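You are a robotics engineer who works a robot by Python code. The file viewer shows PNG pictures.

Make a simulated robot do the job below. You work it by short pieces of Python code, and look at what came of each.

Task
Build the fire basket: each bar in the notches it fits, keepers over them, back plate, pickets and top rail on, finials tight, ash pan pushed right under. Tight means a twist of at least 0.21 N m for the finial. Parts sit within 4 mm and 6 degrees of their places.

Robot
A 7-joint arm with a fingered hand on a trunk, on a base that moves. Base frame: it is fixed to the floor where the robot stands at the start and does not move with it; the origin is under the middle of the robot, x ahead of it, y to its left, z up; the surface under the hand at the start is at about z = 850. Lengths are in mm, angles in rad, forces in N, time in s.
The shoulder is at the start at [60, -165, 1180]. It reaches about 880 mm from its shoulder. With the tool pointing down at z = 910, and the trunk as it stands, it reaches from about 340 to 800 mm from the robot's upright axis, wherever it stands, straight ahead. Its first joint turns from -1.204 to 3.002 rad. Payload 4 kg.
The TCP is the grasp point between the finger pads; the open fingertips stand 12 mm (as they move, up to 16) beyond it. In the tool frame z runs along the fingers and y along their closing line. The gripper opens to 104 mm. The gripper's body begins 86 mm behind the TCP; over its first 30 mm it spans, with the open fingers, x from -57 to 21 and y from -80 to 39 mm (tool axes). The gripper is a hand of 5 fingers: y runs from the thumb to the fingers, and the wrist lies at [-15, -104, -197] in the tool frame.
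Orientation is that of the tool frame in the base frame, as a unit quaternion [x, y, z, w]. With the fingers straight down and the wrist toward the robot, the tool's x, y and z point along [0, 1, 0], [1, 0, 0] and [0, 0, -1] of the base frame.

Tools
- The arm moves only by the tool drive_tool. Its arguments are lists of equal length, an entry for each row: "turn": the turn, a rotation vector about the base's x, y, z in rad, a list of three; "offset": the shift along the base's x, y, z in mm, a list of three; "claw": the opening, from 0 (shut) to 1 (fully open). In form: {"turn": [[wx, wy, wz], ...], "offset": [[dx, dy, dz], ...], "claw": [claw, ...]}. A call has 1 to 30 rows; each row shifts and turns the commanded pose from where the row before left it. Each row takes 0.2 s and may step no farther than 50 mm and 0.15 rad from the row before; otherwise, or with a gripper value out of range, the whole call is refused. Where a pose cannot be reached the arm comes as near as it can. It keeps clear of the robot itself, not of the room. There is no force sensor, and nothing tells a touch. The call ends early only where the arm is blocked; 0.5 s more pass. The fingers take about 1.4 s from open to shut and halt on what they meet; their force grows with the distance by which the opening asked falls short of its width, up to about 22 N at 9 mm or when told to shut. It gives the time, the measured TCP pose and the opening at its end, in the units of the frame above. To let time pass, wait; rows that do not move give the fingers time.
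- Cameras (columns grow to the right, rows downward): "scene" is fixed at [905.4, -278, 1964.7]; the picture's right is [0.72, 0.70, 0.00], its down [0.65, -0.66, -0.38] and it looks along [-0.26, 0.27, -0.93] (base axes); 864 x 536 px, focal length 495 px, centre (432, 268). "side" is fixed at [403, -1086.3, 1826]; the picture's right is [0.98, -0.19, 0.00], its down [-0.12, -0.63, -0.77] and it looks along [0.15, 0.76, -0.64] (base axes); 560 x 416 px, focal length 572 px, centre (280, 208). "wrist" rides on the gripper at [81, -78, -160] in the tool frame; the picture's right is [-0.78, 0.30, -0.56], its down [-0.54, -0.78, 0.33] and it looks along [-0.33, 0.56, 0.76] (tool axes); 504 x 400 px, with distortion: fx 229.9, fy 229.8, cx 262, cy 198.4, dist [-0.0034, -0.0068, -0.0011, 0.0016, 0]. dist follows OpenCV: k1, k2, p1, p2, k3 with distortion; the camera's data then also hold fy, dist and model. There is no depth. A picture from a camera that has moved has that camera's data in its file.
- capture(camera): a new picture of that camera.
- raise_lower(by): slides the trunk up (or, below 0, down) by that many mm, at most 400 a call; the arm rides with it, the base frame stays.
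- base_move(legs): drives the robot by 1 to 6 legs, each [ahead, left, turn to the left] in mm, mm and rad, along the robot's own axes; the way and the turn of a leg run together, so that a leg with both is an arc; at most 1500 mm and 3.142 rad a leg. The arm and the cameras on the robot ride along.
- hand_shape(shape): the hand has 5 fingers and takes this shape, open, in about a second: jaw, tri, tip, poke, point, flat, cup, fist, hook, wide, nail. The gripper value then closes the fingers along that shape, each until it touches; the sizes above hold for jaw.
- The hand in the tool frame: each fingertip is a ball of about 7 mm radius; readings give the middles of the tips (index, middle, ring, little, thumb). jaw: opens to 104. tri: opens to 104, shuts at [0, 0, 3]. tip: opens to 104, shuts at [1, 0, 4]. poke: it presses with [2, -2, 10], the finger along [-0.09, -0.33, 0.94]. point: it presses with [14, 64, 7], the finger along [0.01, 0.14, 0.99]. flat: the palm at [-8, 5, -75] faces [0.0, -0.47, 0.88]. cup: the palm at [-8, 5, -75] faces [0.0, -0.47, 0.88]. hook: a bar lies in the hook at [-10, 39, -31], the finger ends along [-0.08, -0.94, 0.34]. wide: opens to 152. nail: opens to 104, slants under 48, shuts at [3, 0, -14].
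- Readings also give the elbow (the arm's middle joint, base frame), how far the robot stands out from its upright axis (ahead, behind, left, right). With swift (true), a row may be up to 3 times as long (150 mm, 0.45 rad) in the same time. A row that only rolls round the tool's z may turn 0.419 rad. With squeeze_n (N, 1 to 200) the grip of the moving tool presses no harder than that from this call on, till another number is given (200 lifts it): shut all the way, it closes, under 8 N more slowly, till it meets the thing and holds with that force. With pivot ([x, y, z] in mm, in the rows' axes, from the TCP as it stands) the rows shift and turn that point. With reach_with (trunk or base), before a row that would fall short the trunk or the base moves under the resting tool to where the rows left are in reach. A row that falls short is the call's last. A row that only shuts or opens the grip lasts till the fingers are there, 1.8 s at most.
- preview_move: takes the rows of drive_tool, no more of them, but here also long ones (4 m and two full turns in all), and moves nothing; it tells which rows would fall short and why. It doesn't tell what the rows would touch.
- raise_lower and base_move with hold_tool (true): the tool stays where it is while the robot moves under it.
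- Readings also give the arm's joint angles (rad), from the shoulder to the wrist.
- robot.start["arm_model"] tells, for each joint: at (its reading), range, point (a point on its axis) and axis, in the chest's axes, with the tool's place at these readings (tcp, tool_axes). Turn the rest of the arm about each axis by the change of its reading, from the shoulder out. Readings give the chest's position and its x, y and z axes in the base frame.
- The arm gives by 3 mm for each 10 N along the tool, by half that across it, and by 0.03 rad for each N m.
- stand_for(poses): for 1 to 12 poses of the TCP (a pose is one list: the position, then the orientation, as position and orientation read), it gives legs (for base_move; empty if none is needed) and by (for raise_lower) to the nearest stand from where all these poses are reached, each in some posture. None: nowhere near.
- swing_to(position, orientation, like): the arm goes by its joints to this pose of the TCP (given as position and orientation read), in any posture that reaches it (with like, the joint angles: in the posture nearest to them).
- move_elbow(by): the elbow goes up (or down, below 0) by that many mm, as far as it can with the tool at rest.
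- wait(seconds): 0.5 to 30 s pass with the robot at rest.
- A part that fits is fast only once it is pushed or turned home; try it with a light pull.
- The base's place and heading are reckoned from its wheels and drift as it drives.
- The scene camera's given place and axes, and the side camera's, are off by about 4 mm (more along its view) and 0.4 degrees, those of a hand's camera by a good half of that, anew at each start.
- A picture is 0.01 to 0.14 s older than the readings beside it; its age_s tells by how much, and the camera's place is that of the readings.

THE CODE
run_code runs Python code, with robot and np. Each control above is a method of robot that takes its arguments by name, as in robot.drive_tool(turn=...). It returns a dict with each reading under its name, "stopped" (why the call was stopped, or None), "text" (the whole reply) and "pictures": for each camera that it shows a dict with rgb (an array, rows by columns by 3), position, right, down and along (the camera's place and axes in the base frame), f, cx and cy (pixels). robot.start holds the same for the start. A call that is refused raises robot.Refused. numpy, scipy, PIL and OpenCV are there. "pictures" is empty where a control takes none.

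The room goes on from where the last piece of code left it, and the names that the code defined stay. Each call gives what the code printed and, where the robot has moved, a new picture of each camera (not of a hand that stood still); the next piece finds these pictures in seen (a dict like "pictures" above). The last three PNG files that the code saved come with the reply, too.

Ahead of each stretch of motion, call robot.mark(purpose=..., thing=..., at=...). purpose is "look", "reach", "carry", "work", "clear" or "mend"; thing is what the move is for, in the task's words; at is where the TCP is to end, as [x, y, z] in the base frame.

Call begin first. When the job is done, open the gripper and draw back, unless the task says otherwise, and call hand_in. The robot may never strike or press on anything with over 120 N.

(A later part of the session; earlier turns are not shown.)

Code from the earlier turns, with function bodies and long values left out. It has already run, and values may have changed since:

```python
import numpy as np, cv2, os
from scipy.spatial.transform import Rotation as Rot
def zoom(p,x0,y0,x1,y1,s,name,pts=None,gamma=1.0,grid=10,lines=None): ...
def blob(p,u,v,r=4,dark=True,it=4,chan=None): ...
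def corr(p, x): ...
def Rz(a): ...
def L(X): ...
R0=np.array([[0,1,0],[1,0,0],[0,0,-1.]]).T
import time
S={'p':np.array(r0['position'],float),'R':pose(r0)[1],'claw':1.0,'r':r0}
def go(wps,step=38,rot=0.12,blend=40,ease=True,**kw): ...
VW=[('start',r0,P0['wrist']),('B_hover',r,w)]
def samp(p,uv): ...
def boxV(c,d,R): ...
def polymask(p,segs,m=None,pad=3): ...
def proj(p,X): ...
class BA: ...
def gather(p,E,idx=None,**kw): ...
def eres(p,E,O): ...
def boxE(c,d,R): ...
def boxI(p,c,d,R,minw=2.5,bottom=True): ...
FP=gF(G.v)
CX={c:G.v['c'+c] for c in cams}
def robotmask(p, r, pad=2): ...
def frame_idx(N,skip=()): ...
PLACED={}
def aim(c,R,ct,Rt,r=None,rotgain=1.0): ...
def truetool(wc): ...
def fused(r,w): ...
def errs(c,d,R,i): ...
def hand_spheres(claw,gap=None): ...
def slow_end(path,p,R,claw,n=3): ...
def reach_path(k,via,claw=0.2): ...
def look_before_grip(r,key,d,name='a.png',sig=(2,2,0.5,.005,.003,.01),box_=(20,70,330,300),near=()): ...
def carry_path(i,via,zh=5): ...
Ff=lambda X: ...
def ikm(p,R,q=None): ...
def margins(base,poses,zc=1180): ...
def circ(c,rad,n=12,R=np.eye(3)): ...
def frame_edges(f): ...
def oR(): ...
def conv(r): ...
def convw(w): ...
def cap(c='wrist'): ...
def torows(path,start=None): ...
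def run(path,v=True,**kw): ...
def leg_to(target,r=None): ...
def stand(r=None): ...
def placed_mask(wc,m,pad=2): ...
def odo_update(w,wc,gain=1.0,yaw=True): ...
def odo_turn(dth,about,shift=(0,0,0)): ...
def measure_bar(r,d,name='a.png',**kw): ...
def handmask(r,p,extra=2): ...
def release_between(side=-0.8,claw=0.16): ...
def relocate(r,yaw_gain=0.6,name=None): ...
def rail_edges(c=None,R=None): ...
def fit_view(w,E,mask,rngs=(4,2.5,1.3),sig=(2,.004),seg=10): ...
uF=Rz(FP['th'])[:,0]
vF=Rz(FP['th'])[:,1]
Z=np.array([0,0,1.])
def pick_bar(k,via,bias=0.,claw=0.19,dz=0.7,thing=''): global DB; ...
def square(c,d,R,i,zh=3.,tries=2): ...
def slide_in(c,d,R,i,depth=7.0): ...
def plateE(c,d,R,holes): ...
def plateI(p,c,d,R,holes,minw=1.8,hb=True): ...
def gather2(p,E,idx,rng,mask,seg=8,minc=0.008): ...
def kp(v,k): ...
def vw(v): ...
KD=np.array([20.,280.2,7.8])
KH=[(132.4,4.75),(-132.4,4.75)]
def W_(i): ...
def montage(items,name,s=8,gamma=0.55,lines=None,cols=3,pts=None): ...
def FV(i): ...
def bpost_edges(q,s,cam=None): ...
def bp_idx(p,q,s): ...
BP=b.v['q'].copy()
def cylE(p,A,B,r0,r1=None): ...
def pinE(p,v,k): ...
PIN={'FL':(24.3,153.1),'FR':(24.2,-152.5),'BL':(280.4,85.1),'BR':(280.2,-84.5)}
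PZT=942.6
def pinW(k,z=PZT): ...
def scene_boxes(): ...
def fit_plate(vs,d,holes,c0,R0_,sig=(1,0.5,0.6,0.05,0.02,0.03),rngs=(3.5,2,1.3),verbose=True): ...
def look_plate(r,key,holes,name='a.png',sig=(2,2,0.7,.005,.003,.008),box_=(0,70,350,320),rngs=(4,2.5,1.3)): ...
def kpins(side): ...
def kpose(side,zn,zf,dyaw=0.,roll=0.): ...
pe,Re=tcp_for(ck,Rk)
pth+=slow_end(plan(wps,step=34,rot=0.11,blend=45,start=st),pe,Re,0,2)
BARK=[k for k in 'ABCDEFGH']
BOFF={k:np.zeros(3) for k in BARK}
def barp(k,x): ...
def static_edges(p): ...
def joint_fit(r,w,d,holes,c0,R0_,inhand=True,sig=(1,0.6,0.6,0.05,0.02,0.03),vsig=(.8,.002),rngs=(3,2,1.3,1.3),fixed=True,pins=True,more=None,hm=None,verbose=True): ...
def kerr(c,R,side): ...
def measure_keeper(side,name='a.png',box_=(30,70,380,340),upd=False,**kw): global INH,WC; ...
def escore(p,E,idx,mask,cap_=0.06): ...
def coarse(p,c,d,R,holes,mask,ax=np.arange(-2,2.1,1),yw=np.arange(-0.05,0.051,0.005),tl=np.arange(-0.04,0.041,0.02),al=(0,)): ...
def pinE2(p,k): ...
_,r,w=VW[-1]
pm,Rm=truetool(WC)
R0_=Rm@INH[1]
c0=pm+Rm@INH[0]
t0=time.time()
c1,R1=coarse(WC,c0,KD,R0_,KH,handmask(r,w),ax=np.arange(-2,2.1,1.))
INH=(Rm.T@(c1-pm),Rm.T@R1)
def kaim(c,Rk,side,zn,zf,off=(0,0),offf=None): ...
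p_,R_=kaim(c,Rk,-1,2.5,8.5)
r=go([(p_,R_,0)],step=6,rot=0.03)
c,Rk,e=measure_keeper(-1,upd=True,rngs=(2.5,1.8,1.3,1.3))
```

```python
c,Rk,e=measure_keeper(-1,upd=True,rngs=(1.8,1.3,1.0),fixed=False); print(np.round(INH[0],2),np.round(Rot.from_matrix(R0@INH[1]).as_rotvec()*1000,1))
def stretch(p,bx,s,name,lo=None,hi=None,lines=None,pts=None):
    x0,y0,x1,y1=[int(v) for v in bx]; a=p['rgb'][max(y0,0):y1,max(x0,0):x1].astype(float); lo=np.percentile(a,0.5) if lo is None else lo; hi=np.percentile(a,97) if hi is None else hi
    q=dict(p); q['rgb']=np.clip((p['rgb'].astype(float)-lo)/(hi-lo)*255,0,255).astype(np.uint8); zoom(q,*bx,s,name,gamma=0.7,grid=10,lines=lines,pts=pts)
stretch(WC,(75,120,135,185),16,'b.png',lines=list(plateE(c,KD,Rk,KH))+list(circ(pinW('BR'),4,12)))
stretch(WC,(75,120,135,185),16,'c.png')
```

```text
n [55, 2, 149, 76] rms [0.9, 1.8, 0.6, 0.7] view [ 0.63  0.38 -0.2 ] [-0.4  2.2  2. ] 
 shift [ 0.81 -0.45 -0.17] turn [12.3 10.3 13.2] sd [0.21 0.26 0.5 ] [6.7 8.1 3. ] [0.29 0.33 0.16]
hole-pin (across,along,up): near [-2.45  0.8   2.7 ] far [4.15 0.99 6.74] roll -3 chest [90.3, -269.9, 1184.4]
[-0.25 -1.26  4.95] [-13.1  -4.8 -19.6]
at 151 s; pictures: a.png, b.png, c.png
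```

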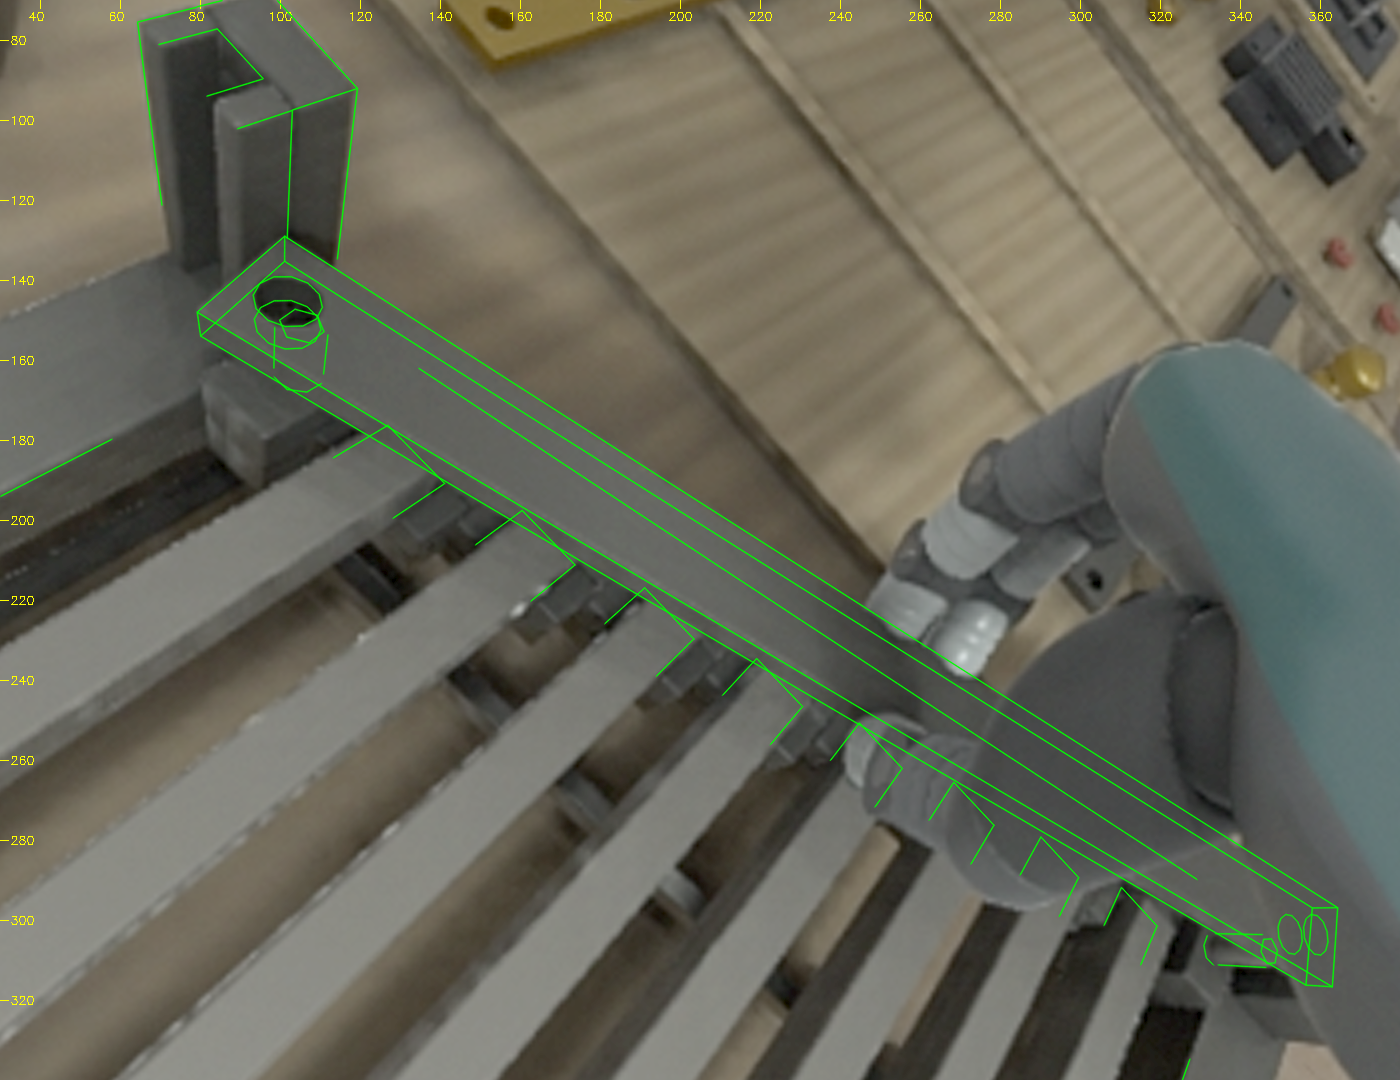

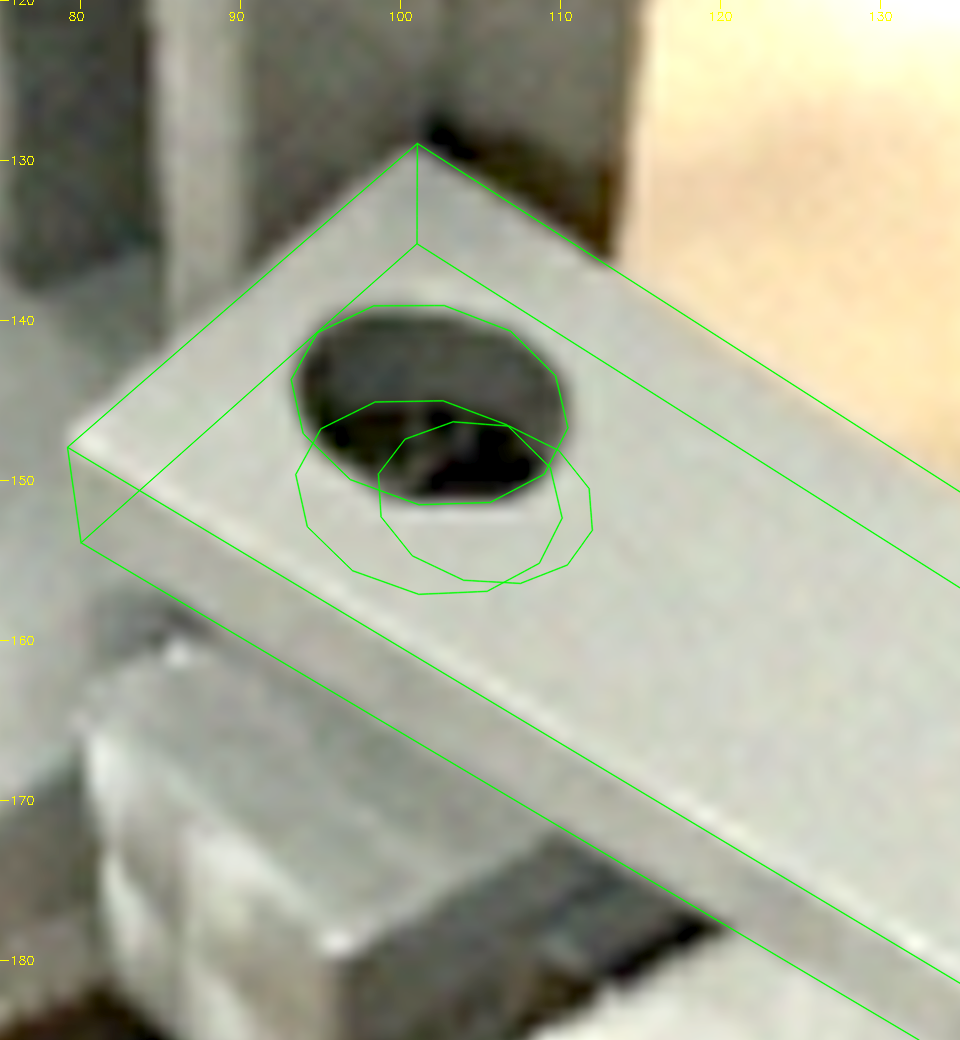

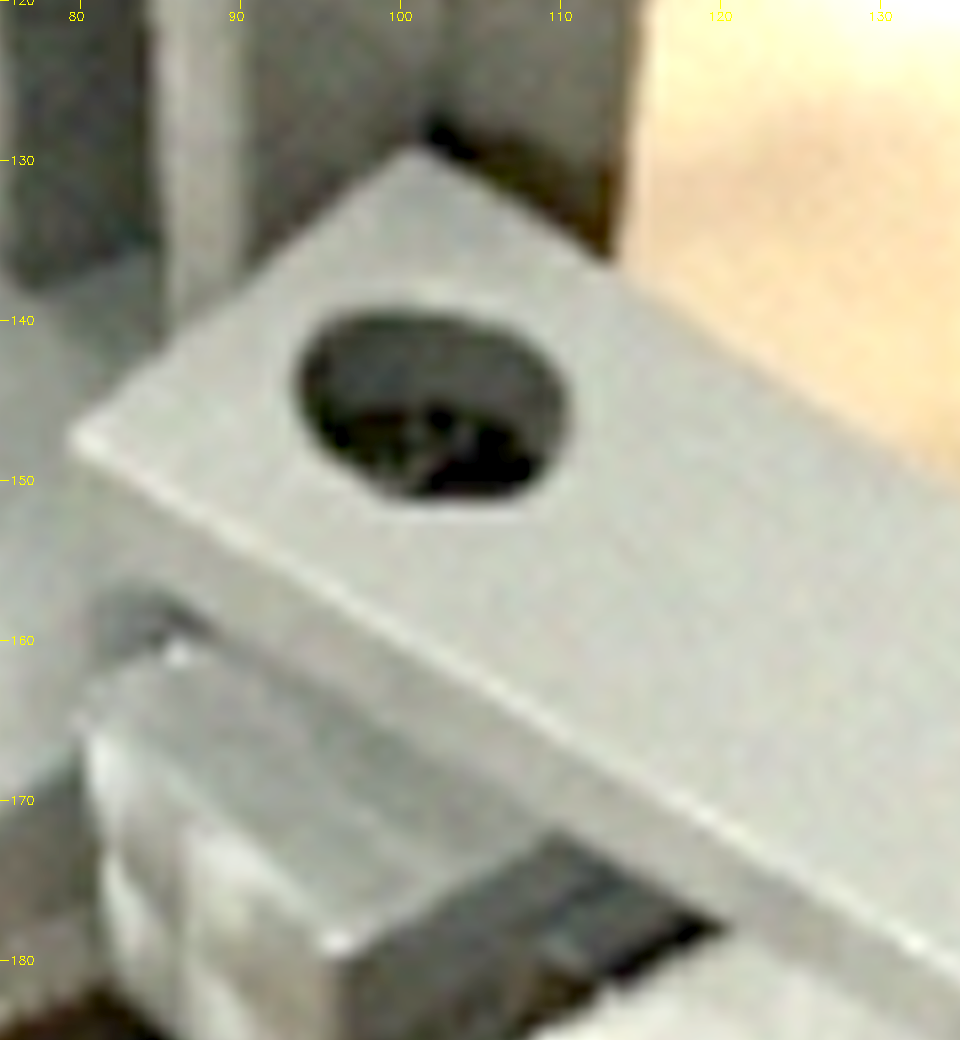

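```python
def lin(p_,R_,n,claw=0,w=None):
    rv=Rot.from_matrix(R_@S['R'].T).as_rotvec(); ts=w or [(1-np.cos(np.pi*(k+1)/n))/2 for k in range(n)]
    return [(S['p']+(p_-S['p'])*t,Rot.from_rotvec(rv*t).as_matrix()@S['R'],claw) for t in ts]
ct,Rt=kpose(-1,PZT+1.5,PZT+8.0,dyaw=0.003,roll=0); p_,R_=aim(c,Rk,ct,Rt)
print(np.round(L(p_-S['p']),1),Rot.from_matrix(R_@S['R'].T).as_rotvec().round(3))
r=run(lin(p_,R_,3))
c,Rk,e=measure_keeper(-1,upd=True,rngs=(3,2,1.3,1.0),fixed=False); print(np.round(INH[0],2),np.round(Rot.from_matrix(R0@INH[1]).as_rotvec()*1000,1))
stretch(WC,(75,120,135,185),16,'b.png',lines=list(circ(pinW('BR'),4,12)))
```

```text
[-1.   0.5  0. ] [-0.003  0.009 -0.022]
t=151.7 pos [560.8  15.4 957.3] err [ 0.1 -0.1  1.1] rot err [-6.4 -3.1  3.4] gap 13.6 q [ 1.88  0.46 -2.1   1.6  -1.5   1.8  -0.35] 
n [55, 1, 151, 77] rms [1.0, 0.9, 0.6, 0.7] view [0.17 0.75 0.  ] [-0.9  1.6  1.4] 
 shift [ 0.18  0.07 -0.43] turn [-2.5 -2.3  0.4] sd [0.22 0.25 0.49] [6.5 7.8 2.9] [0.29 0.33 0.17]
hole-pin (across,along,up): near [-1.03  0.06  0.33] far [0.96 0.25 7.87] roll -6 chest [90.3, -269.6, 1184.4]
[-0.19 -1.07  5.39] [-15.6  -7.  -19.2]
at 152 s; pictures: scene, wrist, side, a.png, b.png
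```

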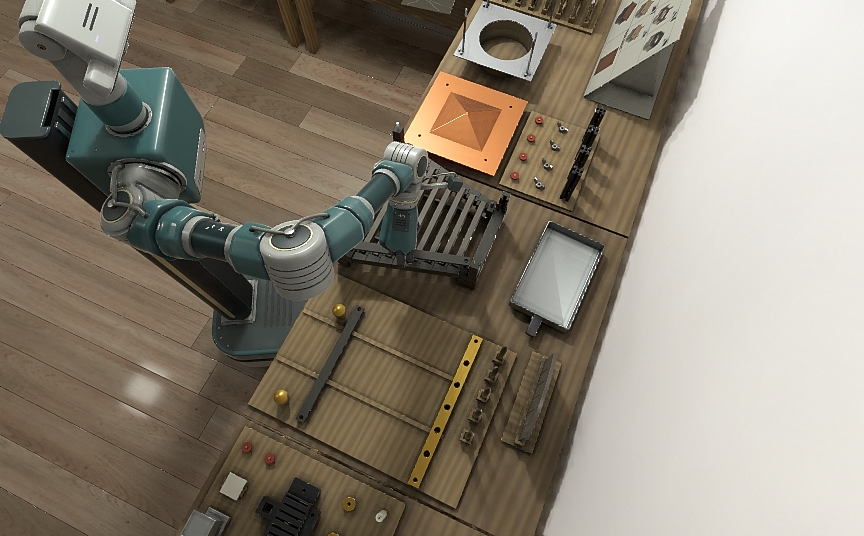

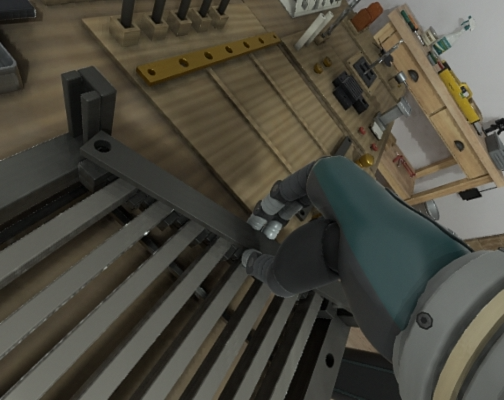

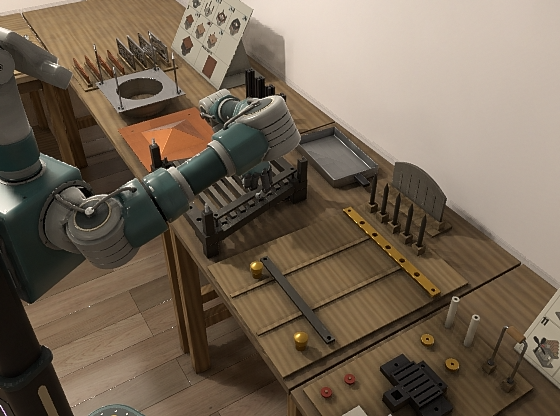

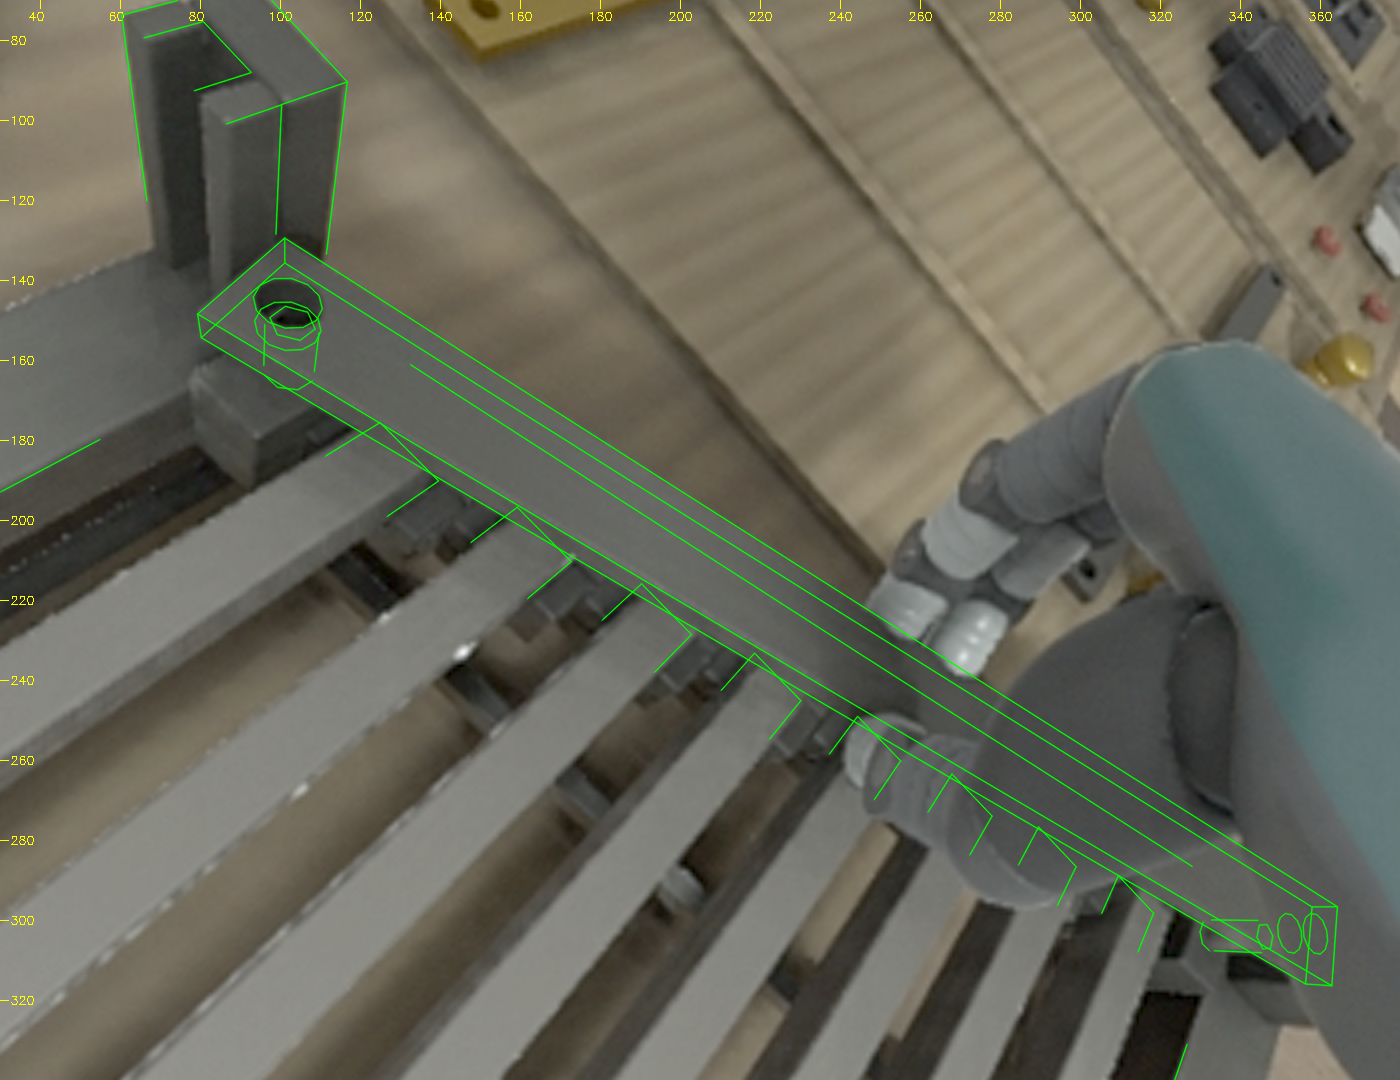

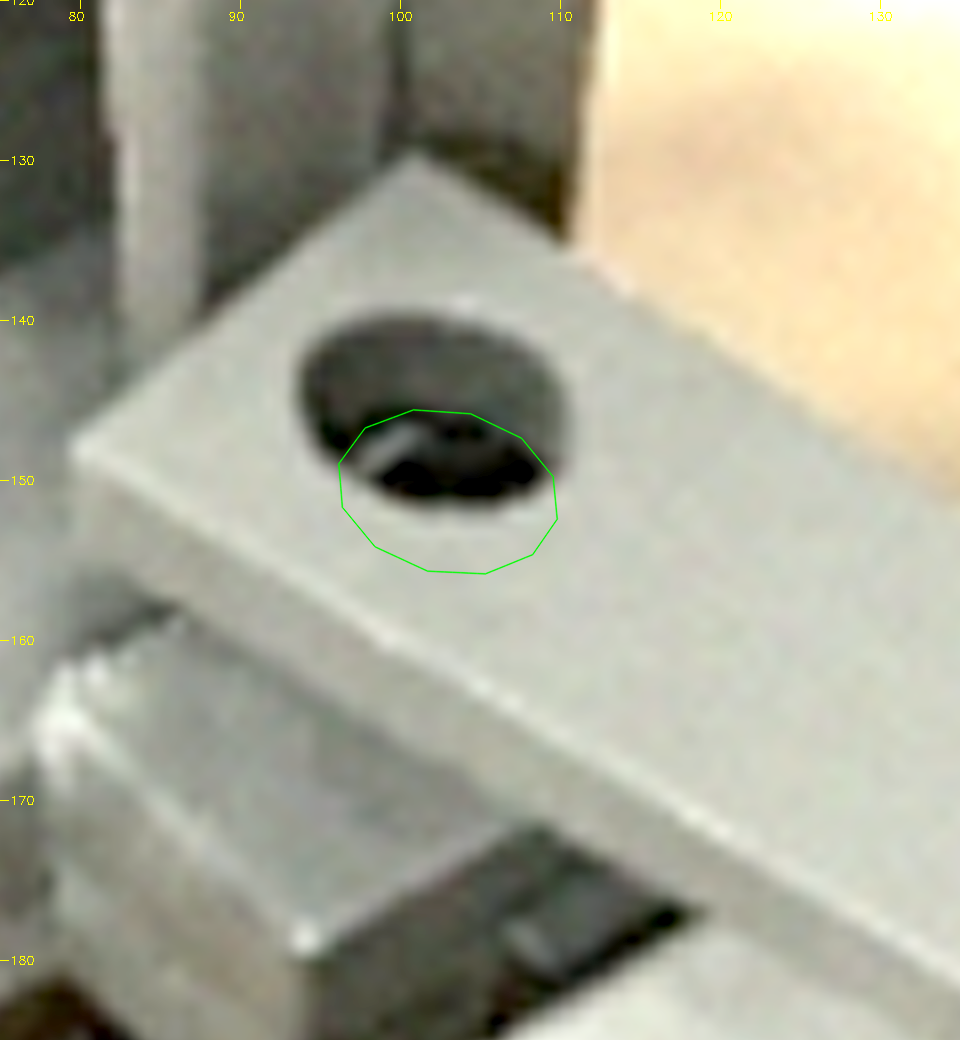

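```python
def kaxes(side):
    A,B=kpins(side); y=(A-B)/np.linalg.norm(A-B); return np.cross(y,Z),y
def kmove(side,pts,claw=0):
    x,y=kaxes(side); p_=S['p'].copy(); R_=S['R']
    return run([(p_+x*q[0]+y*q[1]+Z*q[2],(Rz(q[3])@R_ if len(q)>3 else R_),claw) for q in pts])
r=kmove(-1,[(0.3,0,-1.3,-0.002),(0.6,0,-3,-0.005),(0.5,0,-5,-0.006)])
c,Rk,e=measure_keeper(-1,upd=False,rngs=(3,2,1.3,1.0),fixed=False)
stretch(WC,(75,120,135,185),16,'b.png',lines=list(circ(pinW('BR'),4,12)))
```

```text
t=152.7 pos [561.2  15.6 951.9] err [0.2 0.5 0.7] rot err [-7.1 -1.2  0.5] gap 13.6 q [ 1.87  0.46 -2.1   1.6  -1.5   1.8  -0.34] 
n [55, 0, 145, 74] rms [1.1, 0.6, 0.6] view [0.52 0.77 0.08] [-1.2  2.6  0.2] 
 shift [ 0.03 -0.24 -0.19] turn [14.1  8.4 -0.8] sd [0.22 0.24 0.5 ] [6.6 8.1 2.9] [0.28 0.33 0.18]
hole-pin (across,along,up): near [ 0.23  0.2  -3.21] far [-0.38  0.31  1.25] roll 3 chest [90.3, -269.7, 1184.4]
at 153 s; pictures: scene, wrist, side, a.png, b.png
```

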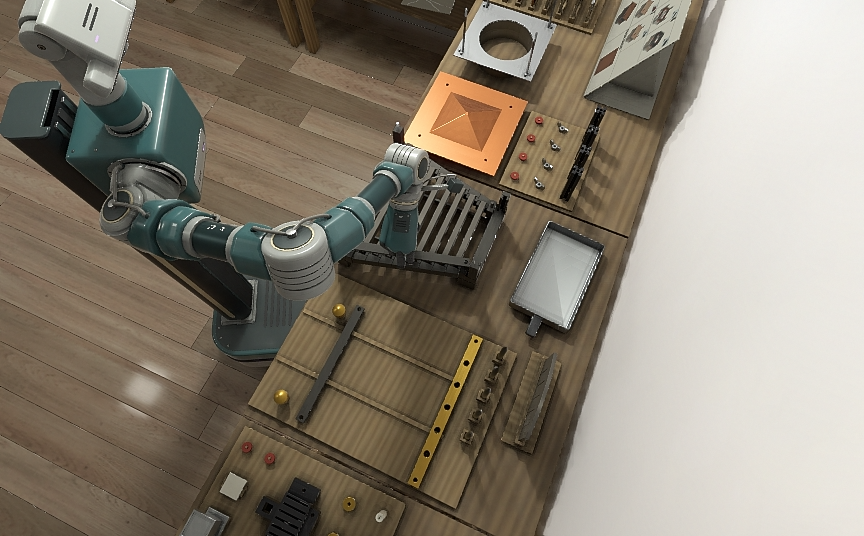

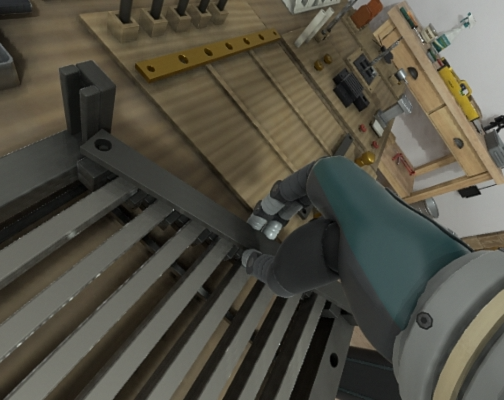

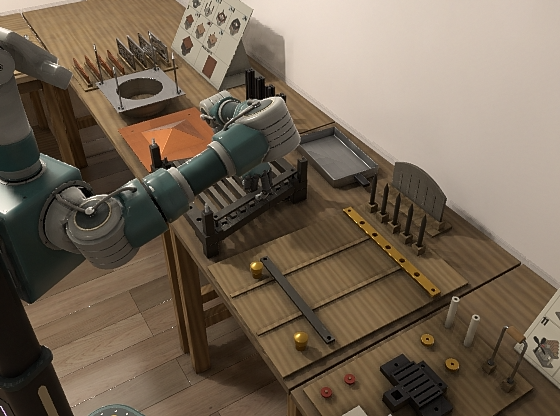

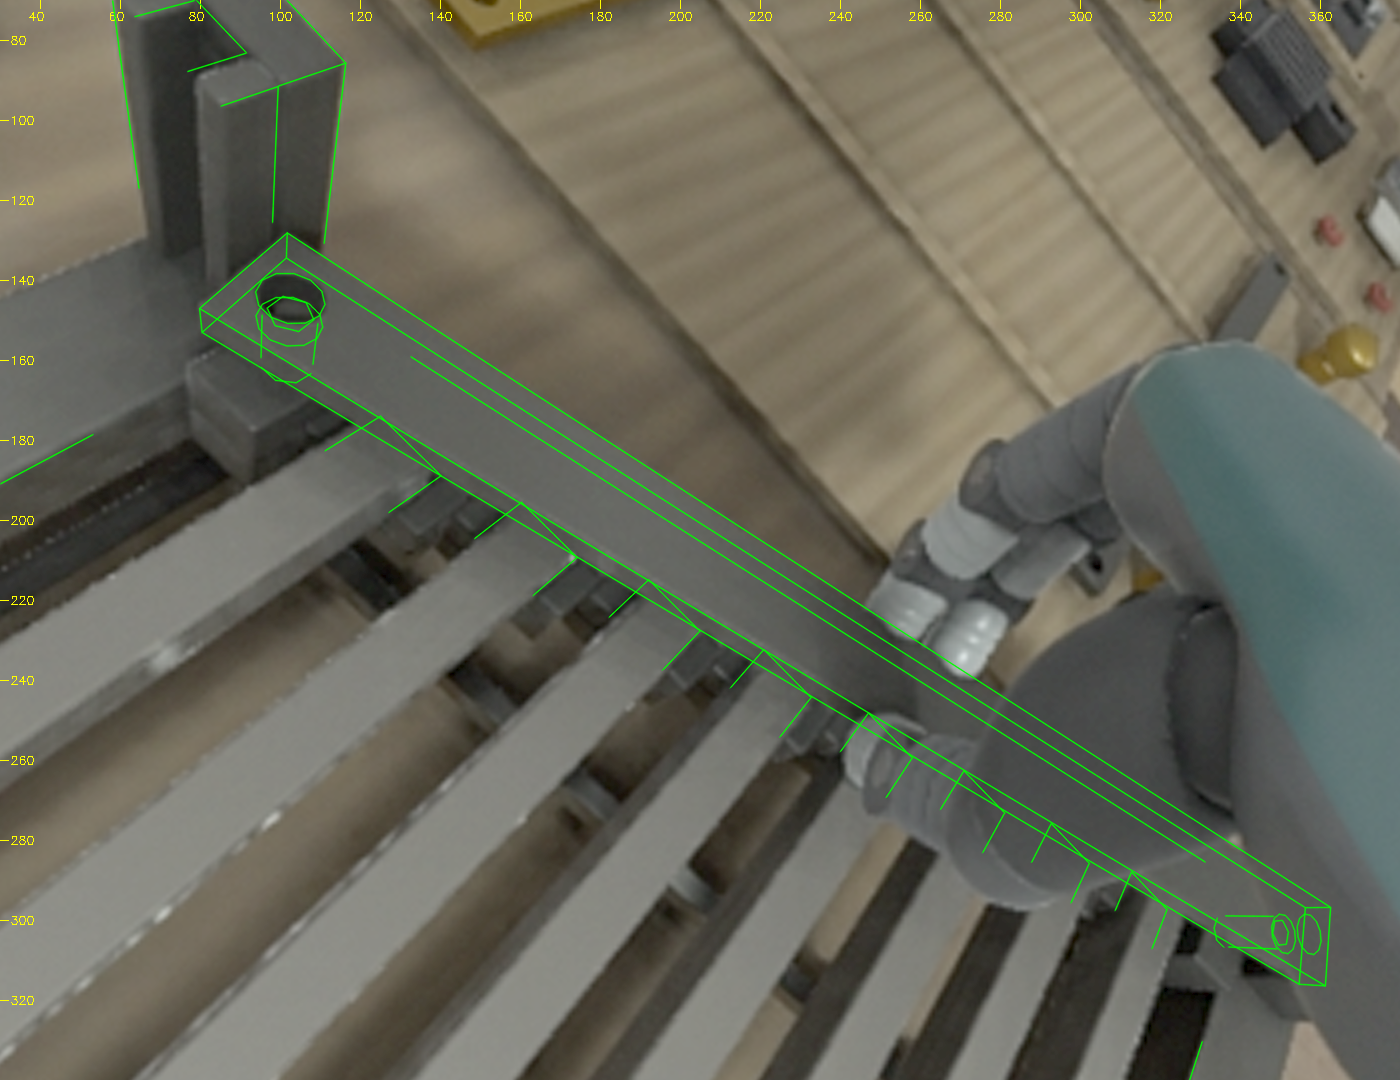

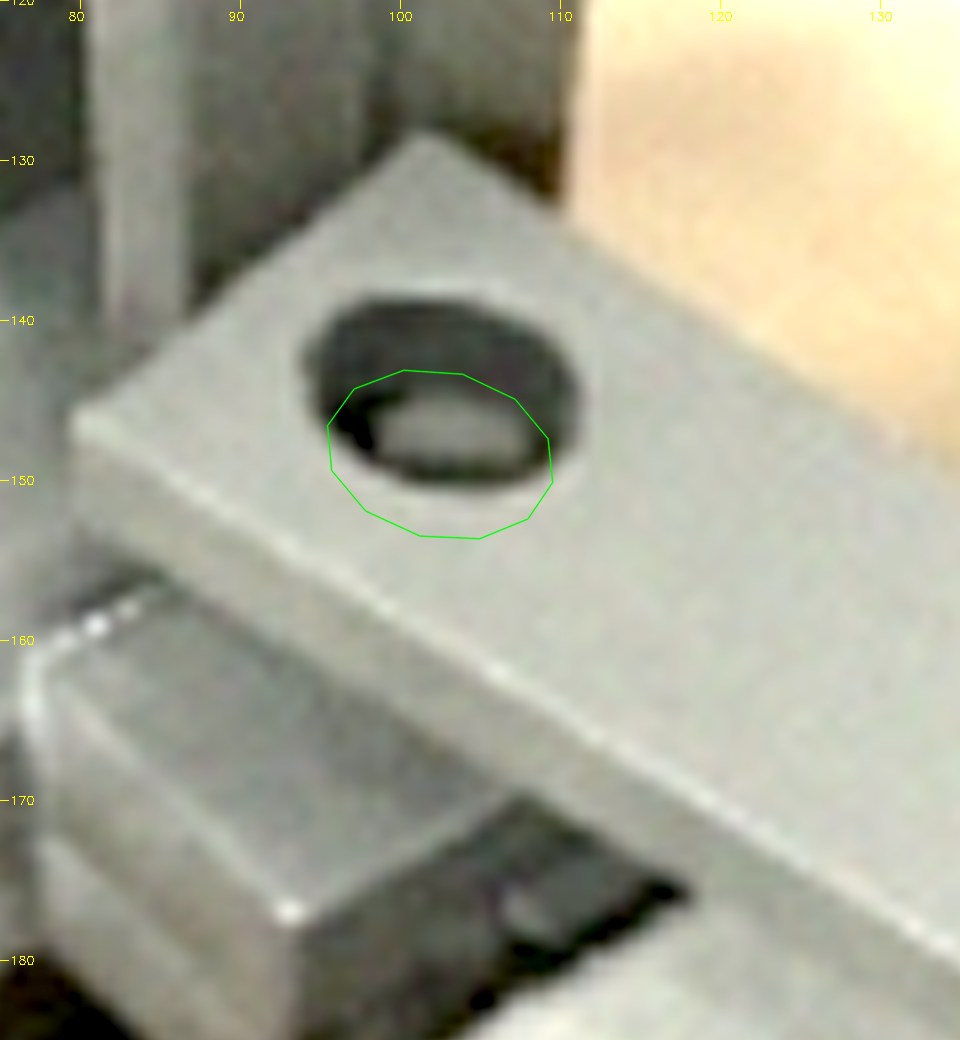

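```python
r=kmove(-1,[(0,0,-1.5),(0,0,-3.5),(0,0,-6)])
c,Rk,e=measure_keeper(-1,upd=False,rngs=(3,2,1.3,1.0),fixed=False)
stretch(WC,(75,120,135,185),16,'b.png',lines=list(circ(pinW('BR'),4,12)))
sc=corr(cap('scene')[0],CX['scene']); sd=corr(cap('side')[0],CX['side'])
montage([(sd,(195,165,315,245))],'c.png',s=10,lines=list(boxE(c,KD,Rk)))
```

```text
t=153.6 pos [560.6  15.7 944.3] err [-0.4  0.6 -0.9] rot err [-5.8  1.3 -1.4] gap 13.3 q [ 1.86  0.46 -2.1   1.59 -1.51  1.79 -0.34] 
n [56, 0, 156, 72] rms [0.9, 0.6, 1.0] view [ 0.64  0.72 -0.07] [1.4 1.6 0.5] 
 shift [-0.1   0.15 -0.22] turn [-12.  -10.2  -0.8] sd [0.22 0.31 0.5 ] [7.3 8.4 3.1] [0.27 0.32 0.17]
hole-pin (across,along,up): near [  0.53   0.06 -12.93] far [ 0.07  0.37 -1.81] roll -16 chest [90.3, -270.0, 1184.4]
at 154 s; pictures: scene, wrist, side, a.png, b.png, c.png
```

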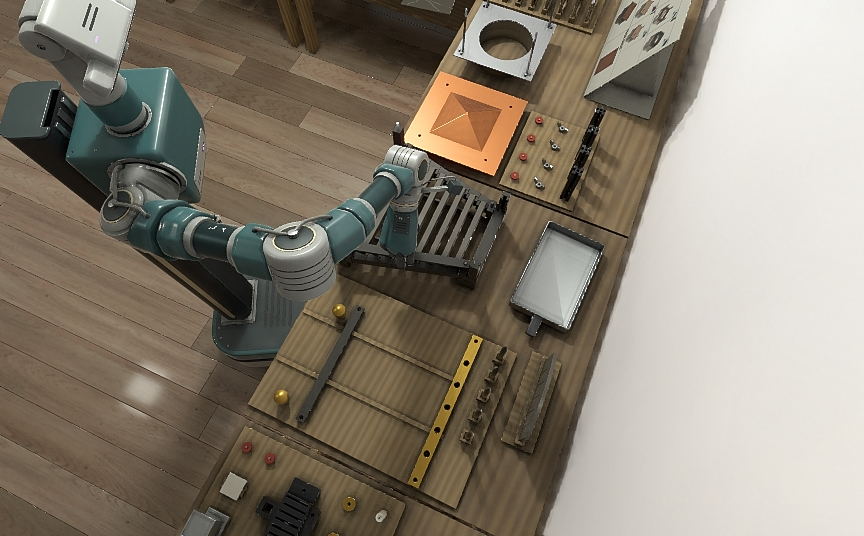

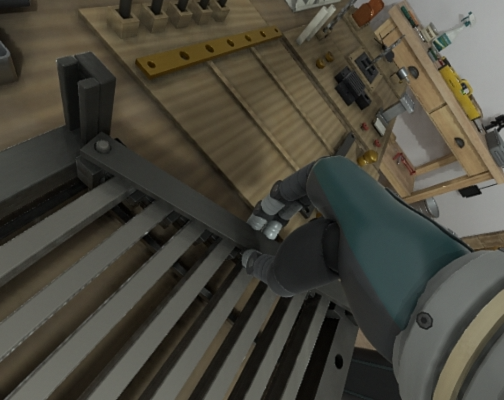

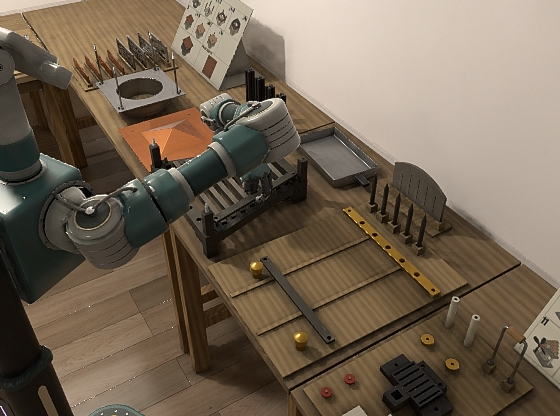

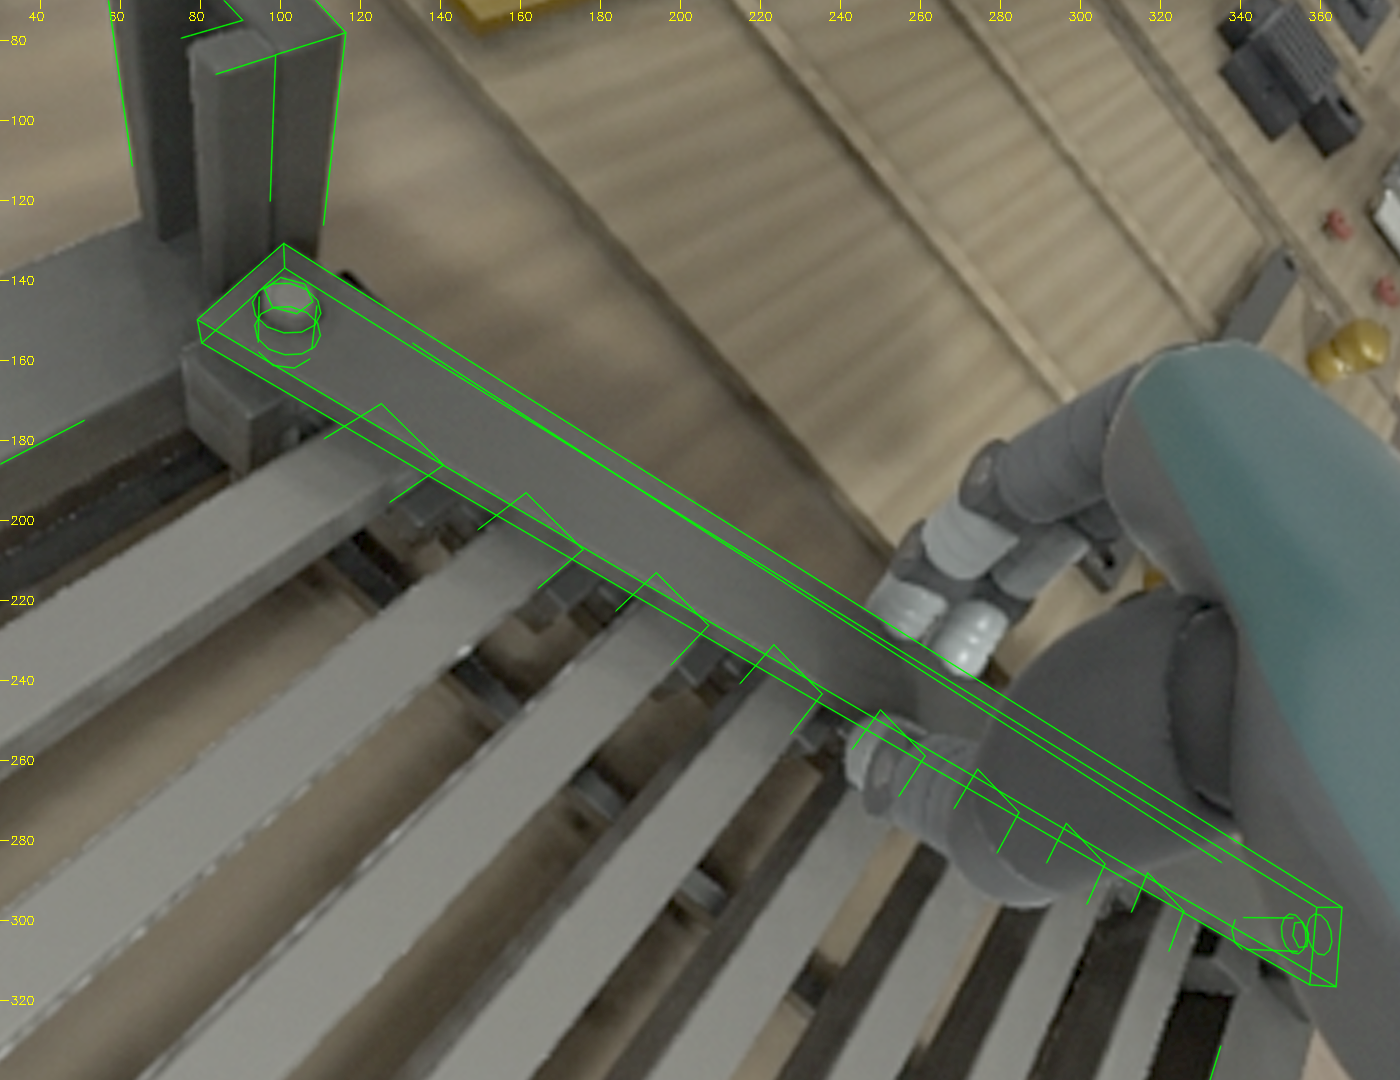

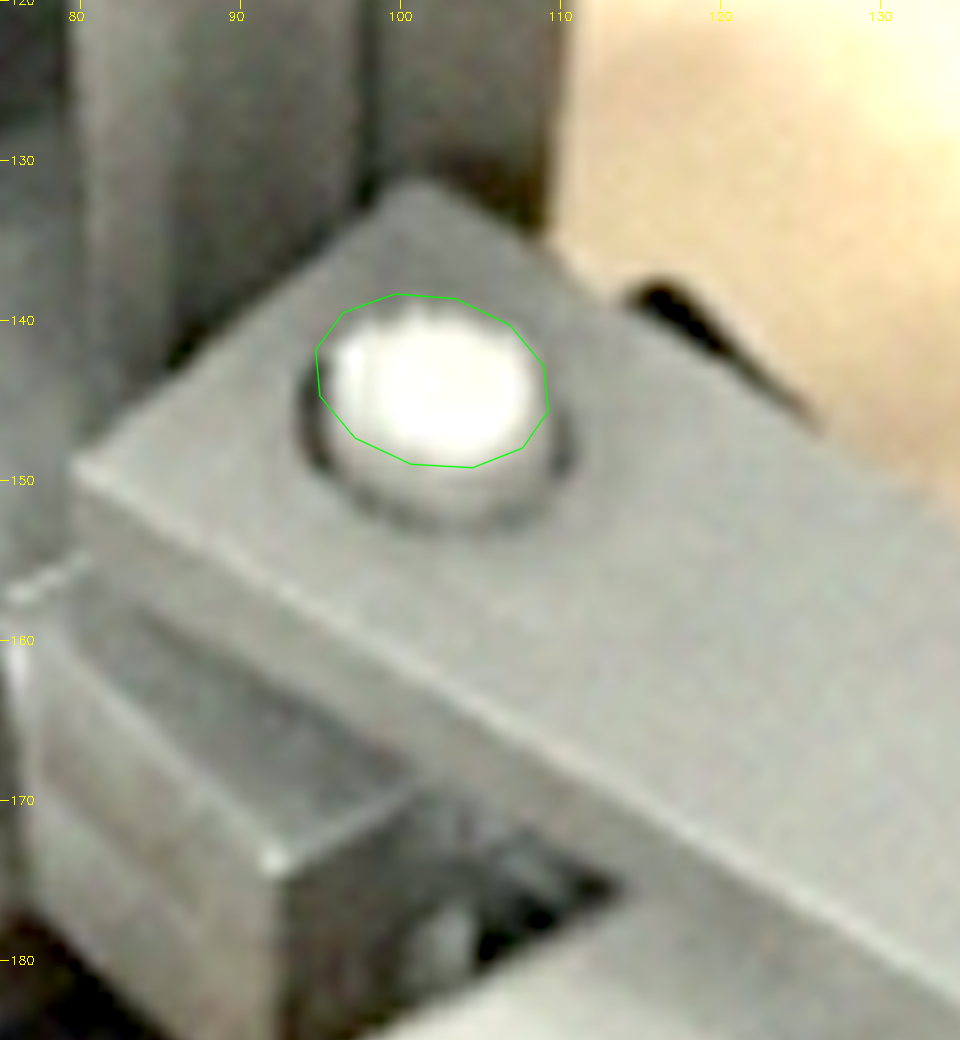

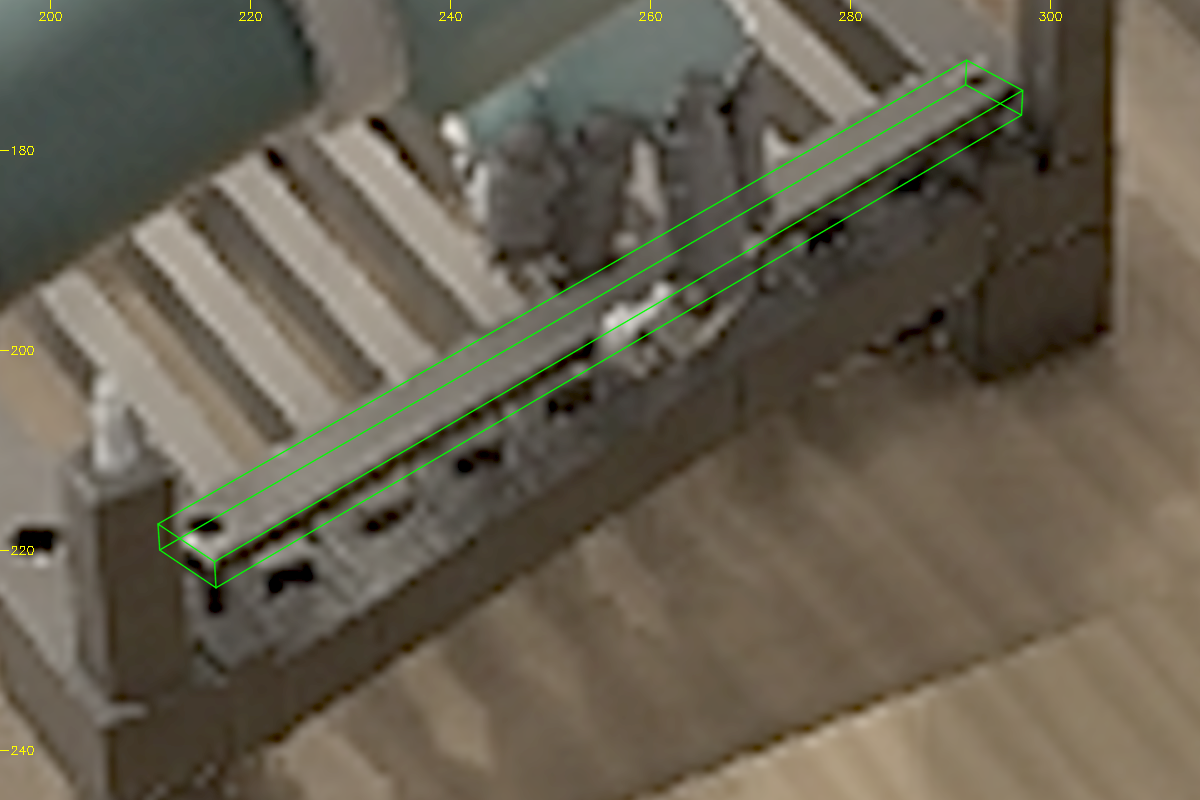

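```python
ms=np.zeros(sd['rgb'].shape[:2],bool); ms[:205,243:275]=True; ms[:232,:213]=True
w=VW[-1][2]; hm=handmask(S['r'],w)
idx=boxI(sd,c,KD,Rk,minw=1.0,bottom=False); O=gather(sd,boxE(c,KD,Rk),idx,rng=1.2,seg=8,mask=ms,trim=1.2,minc=0.02)
print([(int(o[0]),round(o[1],2),round(x,2)) for o,x in zip(O,eres(sd,boxE(c,KD,Rk),O))])
c2,_,R2=fit_plate([(WC,hm,0.3),(sd,ms,0.25)],KD,KH,c,Rk,sig=(.5,.6,.6,.03,.02,.02),rngs=(1.3,1.3,1.0)); print(kerr(c2,R2,-1).round(2))
print(proj(sd,[c+Rk@[0,-132.4,3.9],pinW('FR',PZT+7.8)]).round(2), blob(sd,215.5,217.5,r=2))
print(proj(sc,[c+Rk@[0,-132.4,3.9],pinW('FR',PZT+7.8)]).round(2))
zoom(sc,335,235,395,275,18,'a.png',gamma=0.6,lines=list(boxE(c,KD,Rk)),pts=[pinW('FR',PZT+7.8)])
stretch(WC,(305,270,375,335),16,'b.png',lines=list(boxE(c,KD,Rk))+list(pinE2(WC,'FR')))
stretch(WC,(305,270,375,335),16,'c.png')
```

```text
[(3, np.float64(0.15), np.float64(0.85)), (3, np.float64(0.23), np.float64(0.93)), (7, np.float64(0.5), np.float64(-0.44)), (10, np.float64(0.06), np.float64(0.21)), (10, np.float64(0.15), np.float64(0.32)), (10, np.float64(0.23), np.float64(0.41)), (10, np.float64(0.77), np.float64(0.7)), (10, np.float64(0.85), np.float64(0.75)), (10, np.float64(0.94), np.float64(0.85))]
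plate: n [71, 10] rms [0.28, 0.47] shift [-0.44 -0.36  0.98] turn [0.5 6.3 0.4] sd [0.12 0.18 0.24] [2.5 7.8 1.1]
[[  0.    -0.26 -11.88]
 [ -0.36   0.05  -0.88]]
[[216.05 217.79]
 [215.79 217.36]] (215.53741619649102, 217.45264257958559)
[[349.92 244.94]
 [349.5  244.58]]
at 154 s; pictures: a.png, b.png, c.png
```

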